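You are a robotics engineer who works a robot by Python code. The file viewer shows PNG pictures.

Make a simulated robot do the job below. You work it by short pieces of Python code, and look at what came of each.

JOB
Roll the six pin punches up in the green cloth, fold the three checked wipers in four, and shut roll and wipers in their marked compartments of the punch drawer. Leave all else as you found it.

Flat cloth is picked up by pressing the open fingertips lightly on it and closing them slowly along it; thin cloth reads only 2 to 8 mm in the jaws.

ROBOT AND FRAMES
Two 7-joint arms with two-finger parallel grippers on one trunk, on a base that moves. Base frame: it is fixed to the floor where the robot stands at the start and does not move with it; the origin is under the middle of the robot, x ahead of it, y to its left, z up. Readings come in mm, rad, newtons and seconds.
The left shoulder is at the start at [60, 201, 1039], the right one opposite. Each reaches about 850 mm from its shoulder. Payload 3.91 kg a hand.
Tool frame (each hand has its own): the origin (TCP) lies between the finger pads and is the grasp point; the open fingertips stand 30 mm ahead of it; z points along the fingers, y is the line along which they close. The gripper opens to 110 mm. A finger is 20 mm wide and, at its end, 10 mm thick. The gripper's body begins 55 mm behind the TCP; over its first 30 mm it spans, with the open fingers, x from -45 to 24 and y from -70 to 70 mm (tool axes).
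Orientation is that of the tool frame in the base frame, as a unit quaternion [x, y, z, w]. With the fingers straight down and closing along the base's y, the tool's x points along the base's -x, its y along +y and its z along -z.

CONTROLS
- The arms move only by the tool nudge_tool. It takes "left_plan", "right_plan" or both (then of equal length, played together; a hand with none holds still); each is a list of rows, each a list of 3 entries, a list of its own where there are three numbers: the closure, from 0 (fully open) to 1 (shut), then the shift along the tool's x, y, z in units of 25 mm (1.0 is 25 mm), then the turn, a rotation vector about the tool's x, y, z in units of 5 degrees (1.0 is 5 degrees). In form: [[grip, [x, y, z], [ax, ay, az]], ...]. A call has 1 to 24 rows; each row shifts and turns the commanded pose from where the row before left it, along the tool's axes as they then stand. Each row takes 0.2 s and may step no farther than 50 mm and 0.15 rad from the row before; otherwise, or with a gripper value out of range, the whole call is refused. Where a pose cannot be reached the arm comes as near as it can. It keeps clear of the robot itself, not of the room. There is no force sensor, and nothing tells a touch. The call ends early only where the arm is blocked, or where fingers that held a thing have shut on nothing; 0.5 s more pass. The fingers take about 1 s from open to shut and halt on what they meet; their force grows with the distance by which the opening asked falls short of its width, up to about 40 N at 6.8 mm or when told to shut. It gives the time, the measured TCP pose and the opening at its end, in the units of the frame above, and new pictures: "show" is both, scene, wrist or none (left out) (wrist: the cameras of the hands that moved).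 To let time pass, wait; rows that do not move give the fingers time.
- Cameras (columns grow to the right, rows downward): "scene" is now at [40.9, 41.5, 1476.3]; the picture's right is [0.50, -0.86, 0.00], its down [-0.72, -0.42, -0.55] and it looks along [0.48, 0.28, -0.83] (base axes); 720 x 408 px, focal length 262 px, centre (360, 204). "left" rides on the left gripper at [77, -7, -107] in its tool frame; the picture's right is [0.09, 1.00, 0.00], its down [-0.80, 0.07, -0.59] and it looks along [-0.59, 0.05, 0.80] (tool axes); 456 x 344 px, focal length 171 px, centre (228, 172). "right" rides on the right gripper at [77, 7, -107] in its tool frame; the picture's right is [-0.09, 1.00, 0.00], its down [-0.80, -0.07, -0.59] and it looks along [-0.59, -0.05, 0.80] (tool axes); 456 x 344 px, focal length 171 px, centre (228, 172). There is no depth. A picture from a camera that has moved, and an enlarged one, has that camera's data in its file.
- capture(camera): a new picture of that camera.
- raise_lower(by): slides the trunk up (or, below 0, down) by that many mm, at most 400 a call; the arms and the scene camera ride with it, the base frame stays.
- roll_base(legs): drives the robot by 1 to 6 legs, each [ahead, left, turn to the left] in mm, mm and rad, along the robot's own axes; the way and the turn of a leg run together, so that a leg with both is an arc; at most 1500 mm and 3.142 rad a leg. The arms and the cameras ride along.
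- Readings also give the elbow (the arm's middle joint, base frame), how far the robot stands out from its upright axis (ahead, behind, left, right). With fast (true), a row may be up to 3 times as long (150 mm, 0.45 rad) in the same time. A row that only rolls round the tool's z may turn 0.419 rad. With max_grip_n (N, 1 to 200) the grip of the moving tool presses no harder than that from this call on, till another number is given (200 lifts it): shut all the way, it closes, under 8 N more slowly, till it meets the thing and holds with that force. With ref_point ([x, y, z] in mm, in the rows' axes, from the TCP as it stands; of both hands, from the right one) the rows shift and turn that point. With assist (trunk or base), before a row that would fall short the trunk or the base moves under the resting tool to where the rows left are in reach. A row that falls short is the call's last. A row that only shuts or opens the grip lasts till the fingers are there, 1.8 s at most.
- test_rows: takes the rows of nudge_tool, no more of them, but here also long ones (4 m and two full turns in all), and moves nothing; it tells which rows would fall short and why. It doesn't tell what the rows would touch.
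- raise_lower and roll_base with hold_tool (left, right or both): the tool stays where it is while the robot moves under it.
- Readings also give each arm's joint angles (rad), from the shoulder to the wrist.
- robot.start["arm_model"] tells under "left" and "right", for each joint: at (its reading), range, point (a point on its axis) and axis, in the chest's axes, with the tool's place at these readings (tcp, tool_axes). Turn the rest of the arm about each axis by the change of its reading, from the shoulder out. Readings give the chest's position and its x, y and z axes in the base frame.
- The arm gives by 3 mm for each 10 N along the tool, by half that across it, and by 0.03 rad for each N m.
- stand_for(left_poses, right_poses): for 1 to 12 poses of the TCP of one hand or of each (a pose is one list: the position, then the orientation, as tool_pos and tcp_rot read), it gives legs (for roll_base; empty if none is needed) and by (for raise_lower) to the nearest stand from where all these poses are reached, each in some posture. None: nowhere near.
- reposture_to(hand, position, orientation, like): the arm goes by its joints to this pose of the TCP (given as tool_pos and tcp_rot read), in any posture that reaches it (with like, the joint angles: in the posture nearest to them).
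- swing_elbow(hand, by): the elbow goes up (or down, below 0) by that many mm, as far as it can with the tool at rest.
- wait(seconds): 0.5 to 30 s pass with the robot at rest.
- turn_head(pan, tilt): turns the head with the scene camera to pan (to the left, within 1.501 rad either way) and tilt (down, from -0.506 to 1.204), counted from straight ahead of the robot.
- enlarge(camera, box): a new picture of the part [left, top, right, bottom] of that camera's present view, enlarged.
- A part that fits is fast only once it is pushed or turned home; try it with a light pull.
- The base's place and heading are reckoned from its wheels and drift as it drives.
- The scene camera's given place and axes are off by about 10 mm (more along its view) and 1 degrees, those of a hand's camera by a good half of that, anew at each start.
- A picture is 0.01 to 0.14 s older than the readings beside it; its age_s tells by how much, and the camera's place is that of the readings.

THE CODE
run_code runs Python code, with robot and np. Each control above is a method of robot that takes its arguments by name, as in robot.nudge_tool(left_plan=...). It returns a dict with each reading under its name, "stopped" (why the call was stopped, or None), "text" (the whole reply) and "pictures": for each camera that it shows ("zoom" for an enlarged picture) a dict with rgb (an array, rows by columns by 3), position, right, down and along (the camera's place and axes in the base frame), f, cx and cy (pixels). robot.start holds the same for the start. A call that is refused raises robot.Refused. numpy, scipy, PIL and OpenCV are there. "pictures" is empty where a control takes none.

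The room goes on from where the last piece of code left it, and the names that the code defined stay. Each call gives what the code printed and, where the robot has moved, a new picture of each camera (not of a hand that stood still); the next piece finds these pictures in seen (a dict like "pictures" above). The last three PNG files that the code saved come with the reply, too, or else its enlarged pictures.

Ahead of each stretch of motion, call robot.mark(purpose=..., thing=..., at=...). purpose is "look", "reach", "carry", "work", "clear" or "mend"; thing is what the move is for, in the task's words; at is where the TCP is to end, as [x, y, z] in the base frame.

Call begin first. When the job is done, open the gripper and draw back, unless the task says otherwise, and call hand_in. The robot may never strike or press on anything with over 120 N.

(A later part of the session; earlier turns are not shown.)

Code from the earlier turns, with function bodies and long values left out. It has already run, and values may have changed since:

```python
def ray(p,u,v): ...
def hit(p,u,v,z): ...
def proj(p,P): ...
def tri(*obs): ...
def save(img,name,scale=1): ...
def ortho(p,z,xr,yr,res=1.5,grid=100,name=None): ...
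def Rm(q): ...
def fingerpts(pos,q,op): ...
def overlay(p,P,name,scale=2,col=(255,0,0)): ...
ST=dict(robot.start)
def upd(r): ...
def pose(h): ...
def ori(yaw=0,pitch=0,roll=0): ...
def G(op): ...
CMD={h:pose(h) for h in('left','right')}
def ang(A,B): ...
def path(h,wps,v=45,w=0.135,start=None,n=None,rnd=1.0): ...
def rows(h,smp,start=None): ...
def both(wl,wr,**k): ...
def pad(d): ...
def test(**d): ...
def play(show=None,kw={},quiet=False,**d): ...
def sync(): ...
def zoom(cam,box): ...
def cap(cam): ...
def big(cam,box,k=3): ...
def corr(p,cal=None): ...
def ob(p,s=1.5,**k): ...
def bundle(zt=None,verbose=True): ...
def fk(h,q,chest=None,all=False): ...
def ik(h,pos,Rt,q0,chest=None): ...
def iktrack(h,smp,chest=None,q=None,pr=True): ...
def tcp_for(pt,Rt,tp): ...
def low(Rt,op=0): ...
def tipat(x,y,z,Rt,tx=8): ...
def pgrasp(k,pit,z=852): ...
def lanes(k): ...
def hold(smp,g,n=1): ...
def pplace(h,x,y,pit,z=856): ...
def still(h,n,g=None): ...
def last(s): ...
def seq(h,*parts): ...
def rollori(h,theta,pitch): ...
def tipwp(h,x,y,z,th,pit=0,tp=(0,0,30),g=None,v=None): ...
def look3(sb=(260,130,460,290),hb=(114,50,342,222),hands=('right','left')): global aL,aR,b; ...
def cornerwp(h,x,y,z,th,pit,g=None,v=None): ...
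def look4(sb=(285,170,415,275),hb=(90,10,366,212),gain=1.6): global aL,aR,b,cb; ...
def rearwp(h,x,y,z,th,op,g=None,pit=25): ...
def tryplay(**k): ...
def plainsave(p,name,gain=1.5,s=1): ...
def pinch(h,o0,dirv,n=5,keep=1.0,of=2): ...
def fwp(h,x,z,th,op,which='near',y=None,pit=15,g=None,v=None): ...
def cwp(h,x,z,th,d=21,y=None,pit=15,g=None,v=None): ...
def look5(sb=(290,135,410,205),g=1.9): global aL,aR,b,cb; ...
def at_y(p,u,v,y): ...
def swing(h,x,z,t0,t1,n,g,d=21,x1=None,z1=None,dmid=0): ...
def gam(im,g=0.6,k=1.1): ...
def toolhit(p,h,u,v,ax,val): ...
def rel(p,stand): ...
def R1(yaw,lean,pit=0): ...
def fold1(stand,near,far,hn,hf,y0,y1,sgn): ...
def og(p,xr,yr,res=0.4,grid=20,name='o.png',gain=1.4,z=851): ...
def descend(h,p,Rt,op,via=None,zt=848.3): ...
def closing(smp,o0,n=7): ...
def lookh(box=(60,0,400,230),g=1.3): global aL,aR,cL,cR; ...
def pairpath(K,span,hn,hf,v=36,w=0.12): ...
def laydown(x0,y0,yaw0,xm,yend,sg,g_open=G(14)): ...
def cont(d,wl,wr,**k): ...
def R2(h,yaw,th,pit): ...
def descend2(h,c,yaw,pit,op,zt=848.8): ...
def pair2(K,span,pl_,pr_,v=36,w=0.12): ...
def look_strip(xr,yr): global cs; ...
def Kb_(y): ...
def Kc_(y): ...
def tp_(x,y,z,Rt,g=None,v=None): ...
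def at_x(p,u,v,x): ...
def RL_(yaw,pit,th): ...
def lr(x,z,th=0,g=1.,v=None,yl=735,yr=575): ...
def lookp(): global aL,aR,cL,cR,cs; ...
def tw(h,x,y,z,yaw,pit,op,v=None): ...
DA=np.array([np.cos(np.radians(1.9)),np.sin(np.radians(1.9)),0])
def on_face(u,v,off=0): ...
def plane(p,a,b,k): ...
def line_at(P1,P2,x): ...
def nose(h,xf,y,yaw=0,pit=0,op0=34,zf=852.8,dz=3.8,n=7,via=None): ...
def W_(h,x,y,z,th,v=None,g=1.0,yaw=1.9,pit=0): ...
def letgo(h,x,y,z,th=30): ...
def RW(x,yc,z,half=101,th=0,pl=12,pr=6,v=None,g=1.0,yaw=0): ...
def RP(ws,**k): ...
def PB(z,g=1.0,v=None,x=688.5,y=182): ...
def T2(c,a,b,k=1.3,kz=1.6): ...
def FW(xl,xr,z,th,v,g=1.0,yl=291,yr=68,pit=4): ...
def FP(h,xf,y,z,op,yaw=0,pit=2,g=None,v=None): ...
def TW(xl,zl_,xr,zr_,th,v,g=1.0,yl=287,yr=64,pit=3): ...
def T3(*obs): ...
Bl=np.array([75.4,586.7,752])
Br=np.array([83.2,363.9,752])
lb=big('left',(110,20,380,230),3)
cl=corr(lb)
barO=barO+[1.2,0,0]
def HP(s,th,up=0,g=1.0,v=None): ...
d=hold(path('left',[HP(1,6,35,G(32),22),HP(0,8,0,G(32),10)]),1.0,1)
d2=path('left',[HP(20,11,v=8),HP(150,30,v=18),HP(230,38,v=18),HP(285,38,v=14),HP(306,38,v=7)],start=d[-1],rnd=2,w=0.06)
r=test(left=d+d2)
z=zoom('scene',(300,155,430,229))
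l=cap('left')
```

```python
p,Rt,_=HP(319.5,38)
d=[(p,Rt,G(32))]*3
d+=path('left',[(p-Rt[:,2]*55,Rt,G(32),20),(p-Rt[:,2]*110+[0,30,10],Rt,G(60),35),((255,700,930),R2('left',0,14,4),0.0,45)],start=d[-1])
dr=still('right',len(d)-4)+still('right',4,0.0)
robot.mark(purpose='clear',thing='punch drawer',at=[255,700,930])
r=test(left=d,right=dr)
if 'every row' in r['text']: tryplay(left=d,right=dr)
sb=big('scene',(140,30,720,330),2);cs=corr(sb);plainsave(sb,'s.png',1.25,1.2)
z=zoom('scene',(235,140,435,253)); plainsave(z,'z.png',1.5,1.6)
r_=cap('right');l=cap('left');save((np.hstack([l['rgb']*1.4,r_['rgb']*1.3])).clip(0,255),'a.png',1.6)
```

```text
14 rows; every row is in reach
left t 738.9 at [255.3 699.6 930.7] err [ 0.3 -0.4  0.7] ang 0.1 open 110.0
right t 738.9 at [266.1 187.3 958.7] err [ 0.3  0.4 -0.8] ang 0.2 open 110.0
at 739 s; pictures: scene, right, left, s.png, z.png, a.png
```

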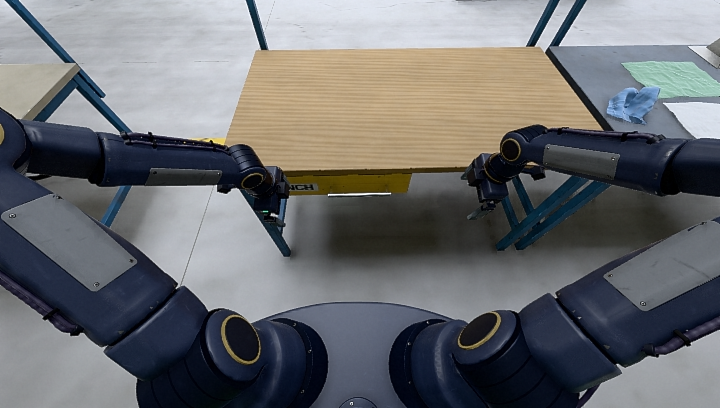

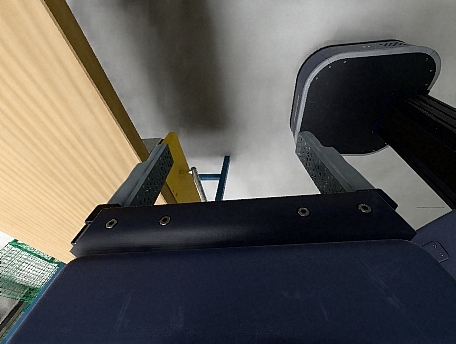

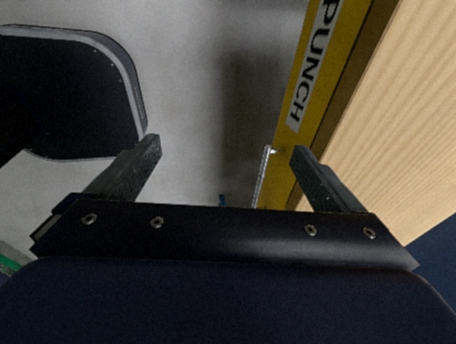

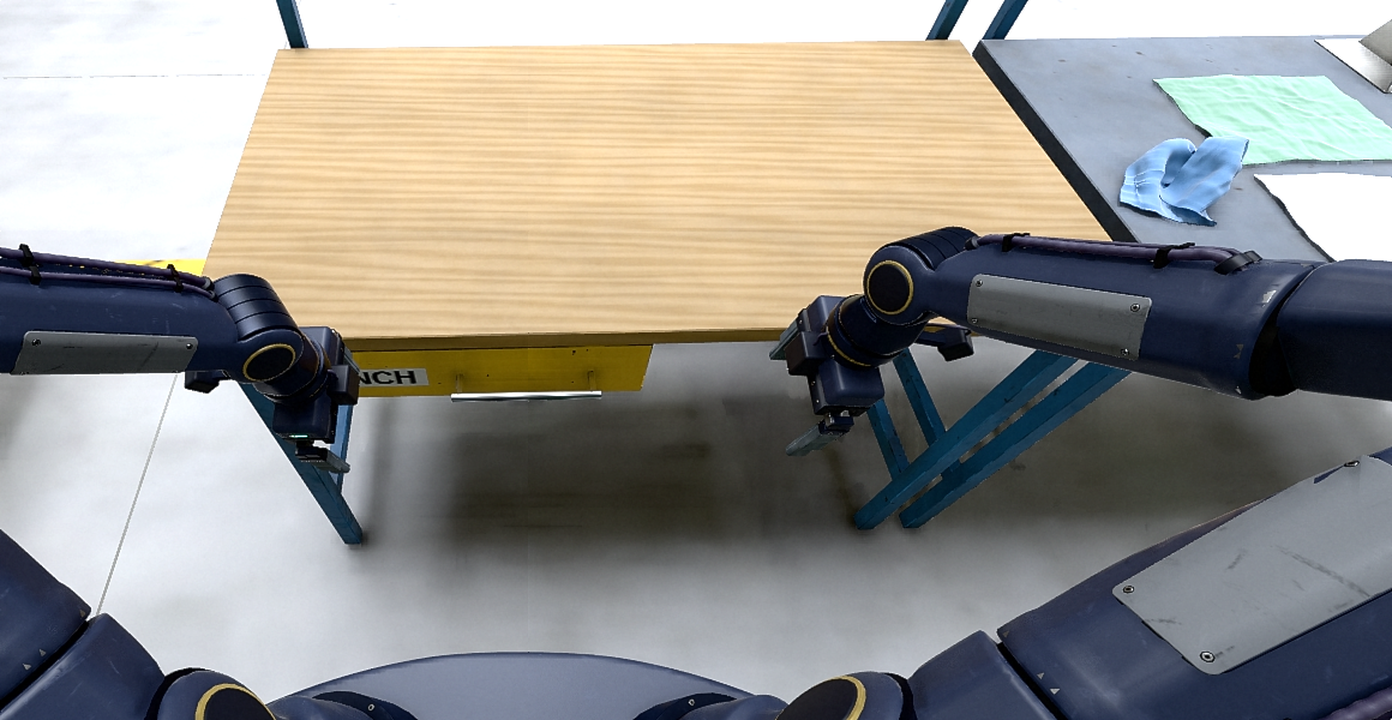

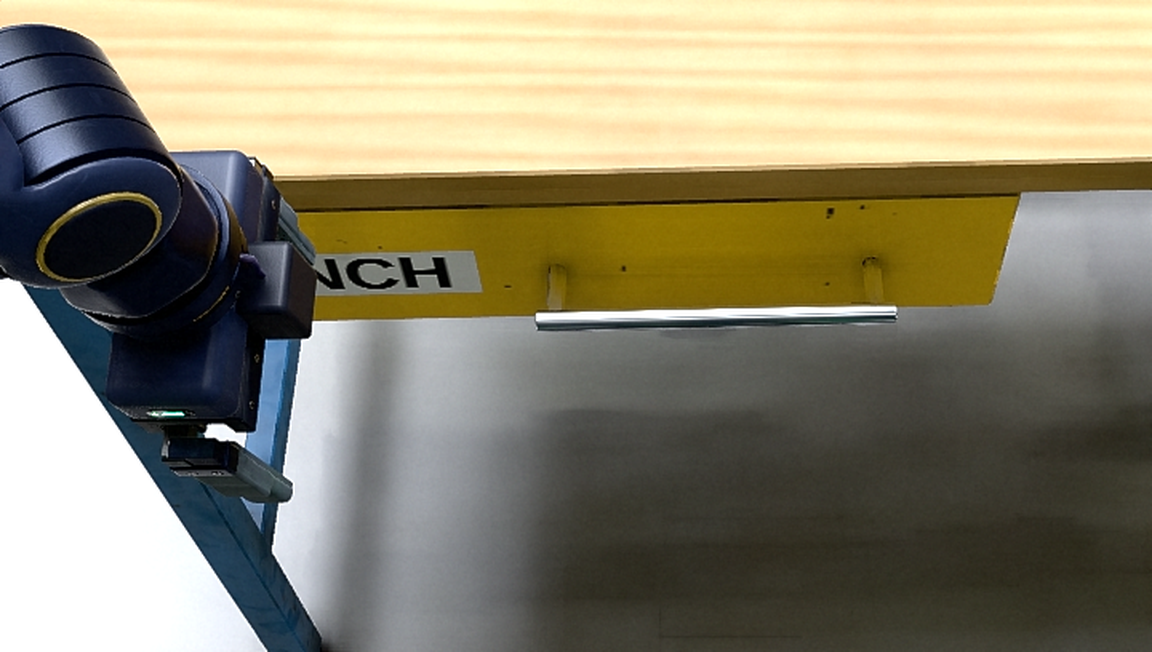

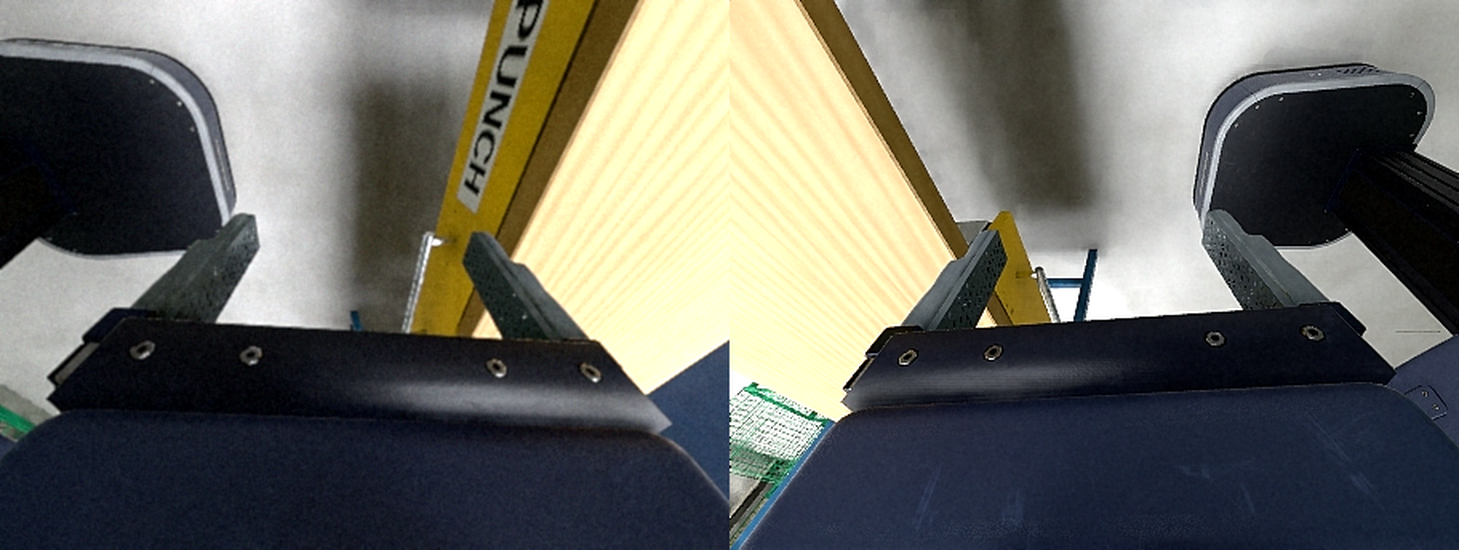

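```python
from PIL import Image
r = robot.capture(camera="scene")
print(r["text"][:1500])
img = r["pictures"]["scene"]["rgb"]
Image.fromarray(np.asarray(img).astype(np.uint8)).resize((1440,816), Image.LANCZOS).save("final_scene.png")
```

```text
taken
at 739 s; pictures: final_scene.png
```

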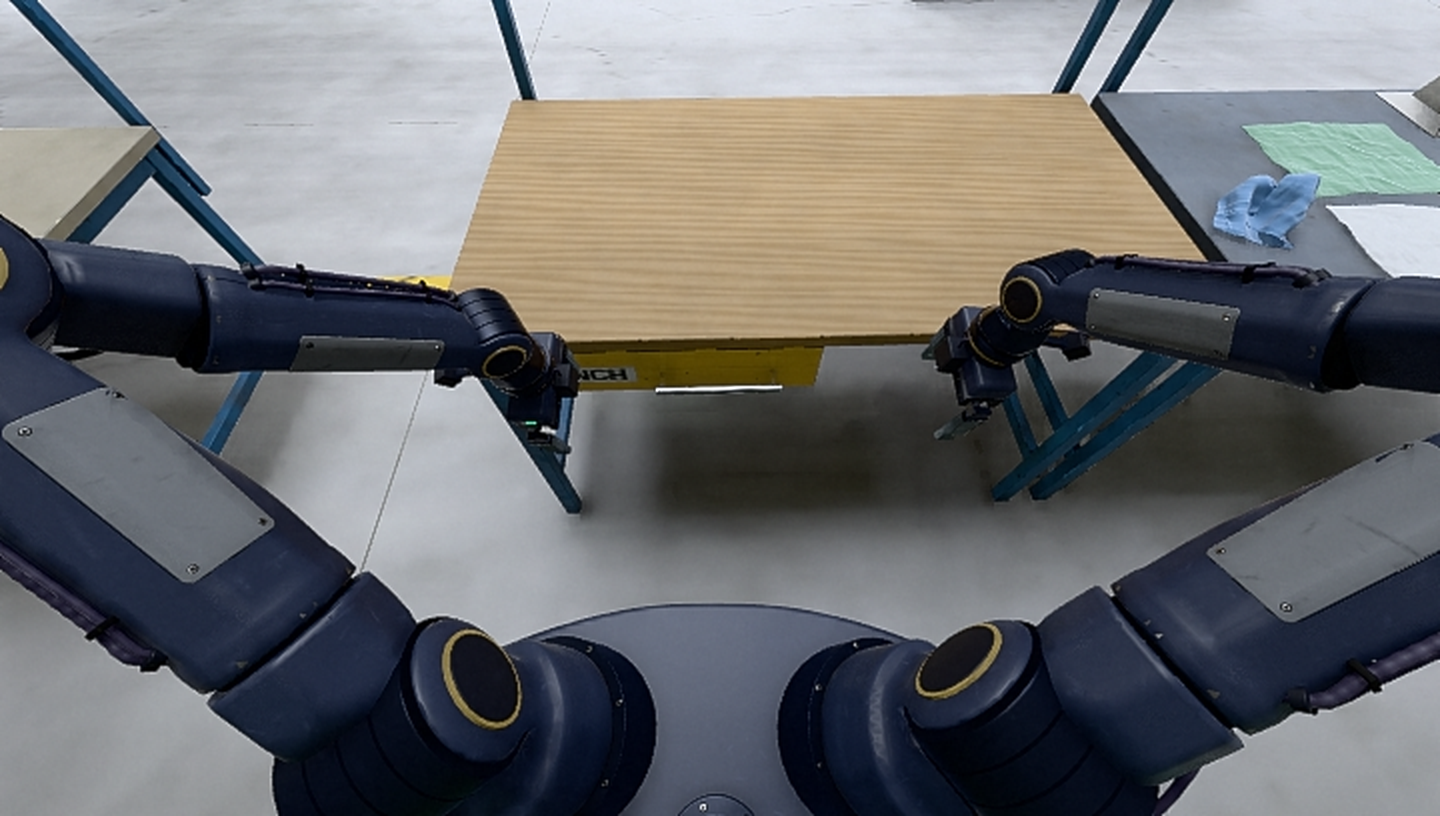

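Request:
hand_in()

```text
Handed in.
```

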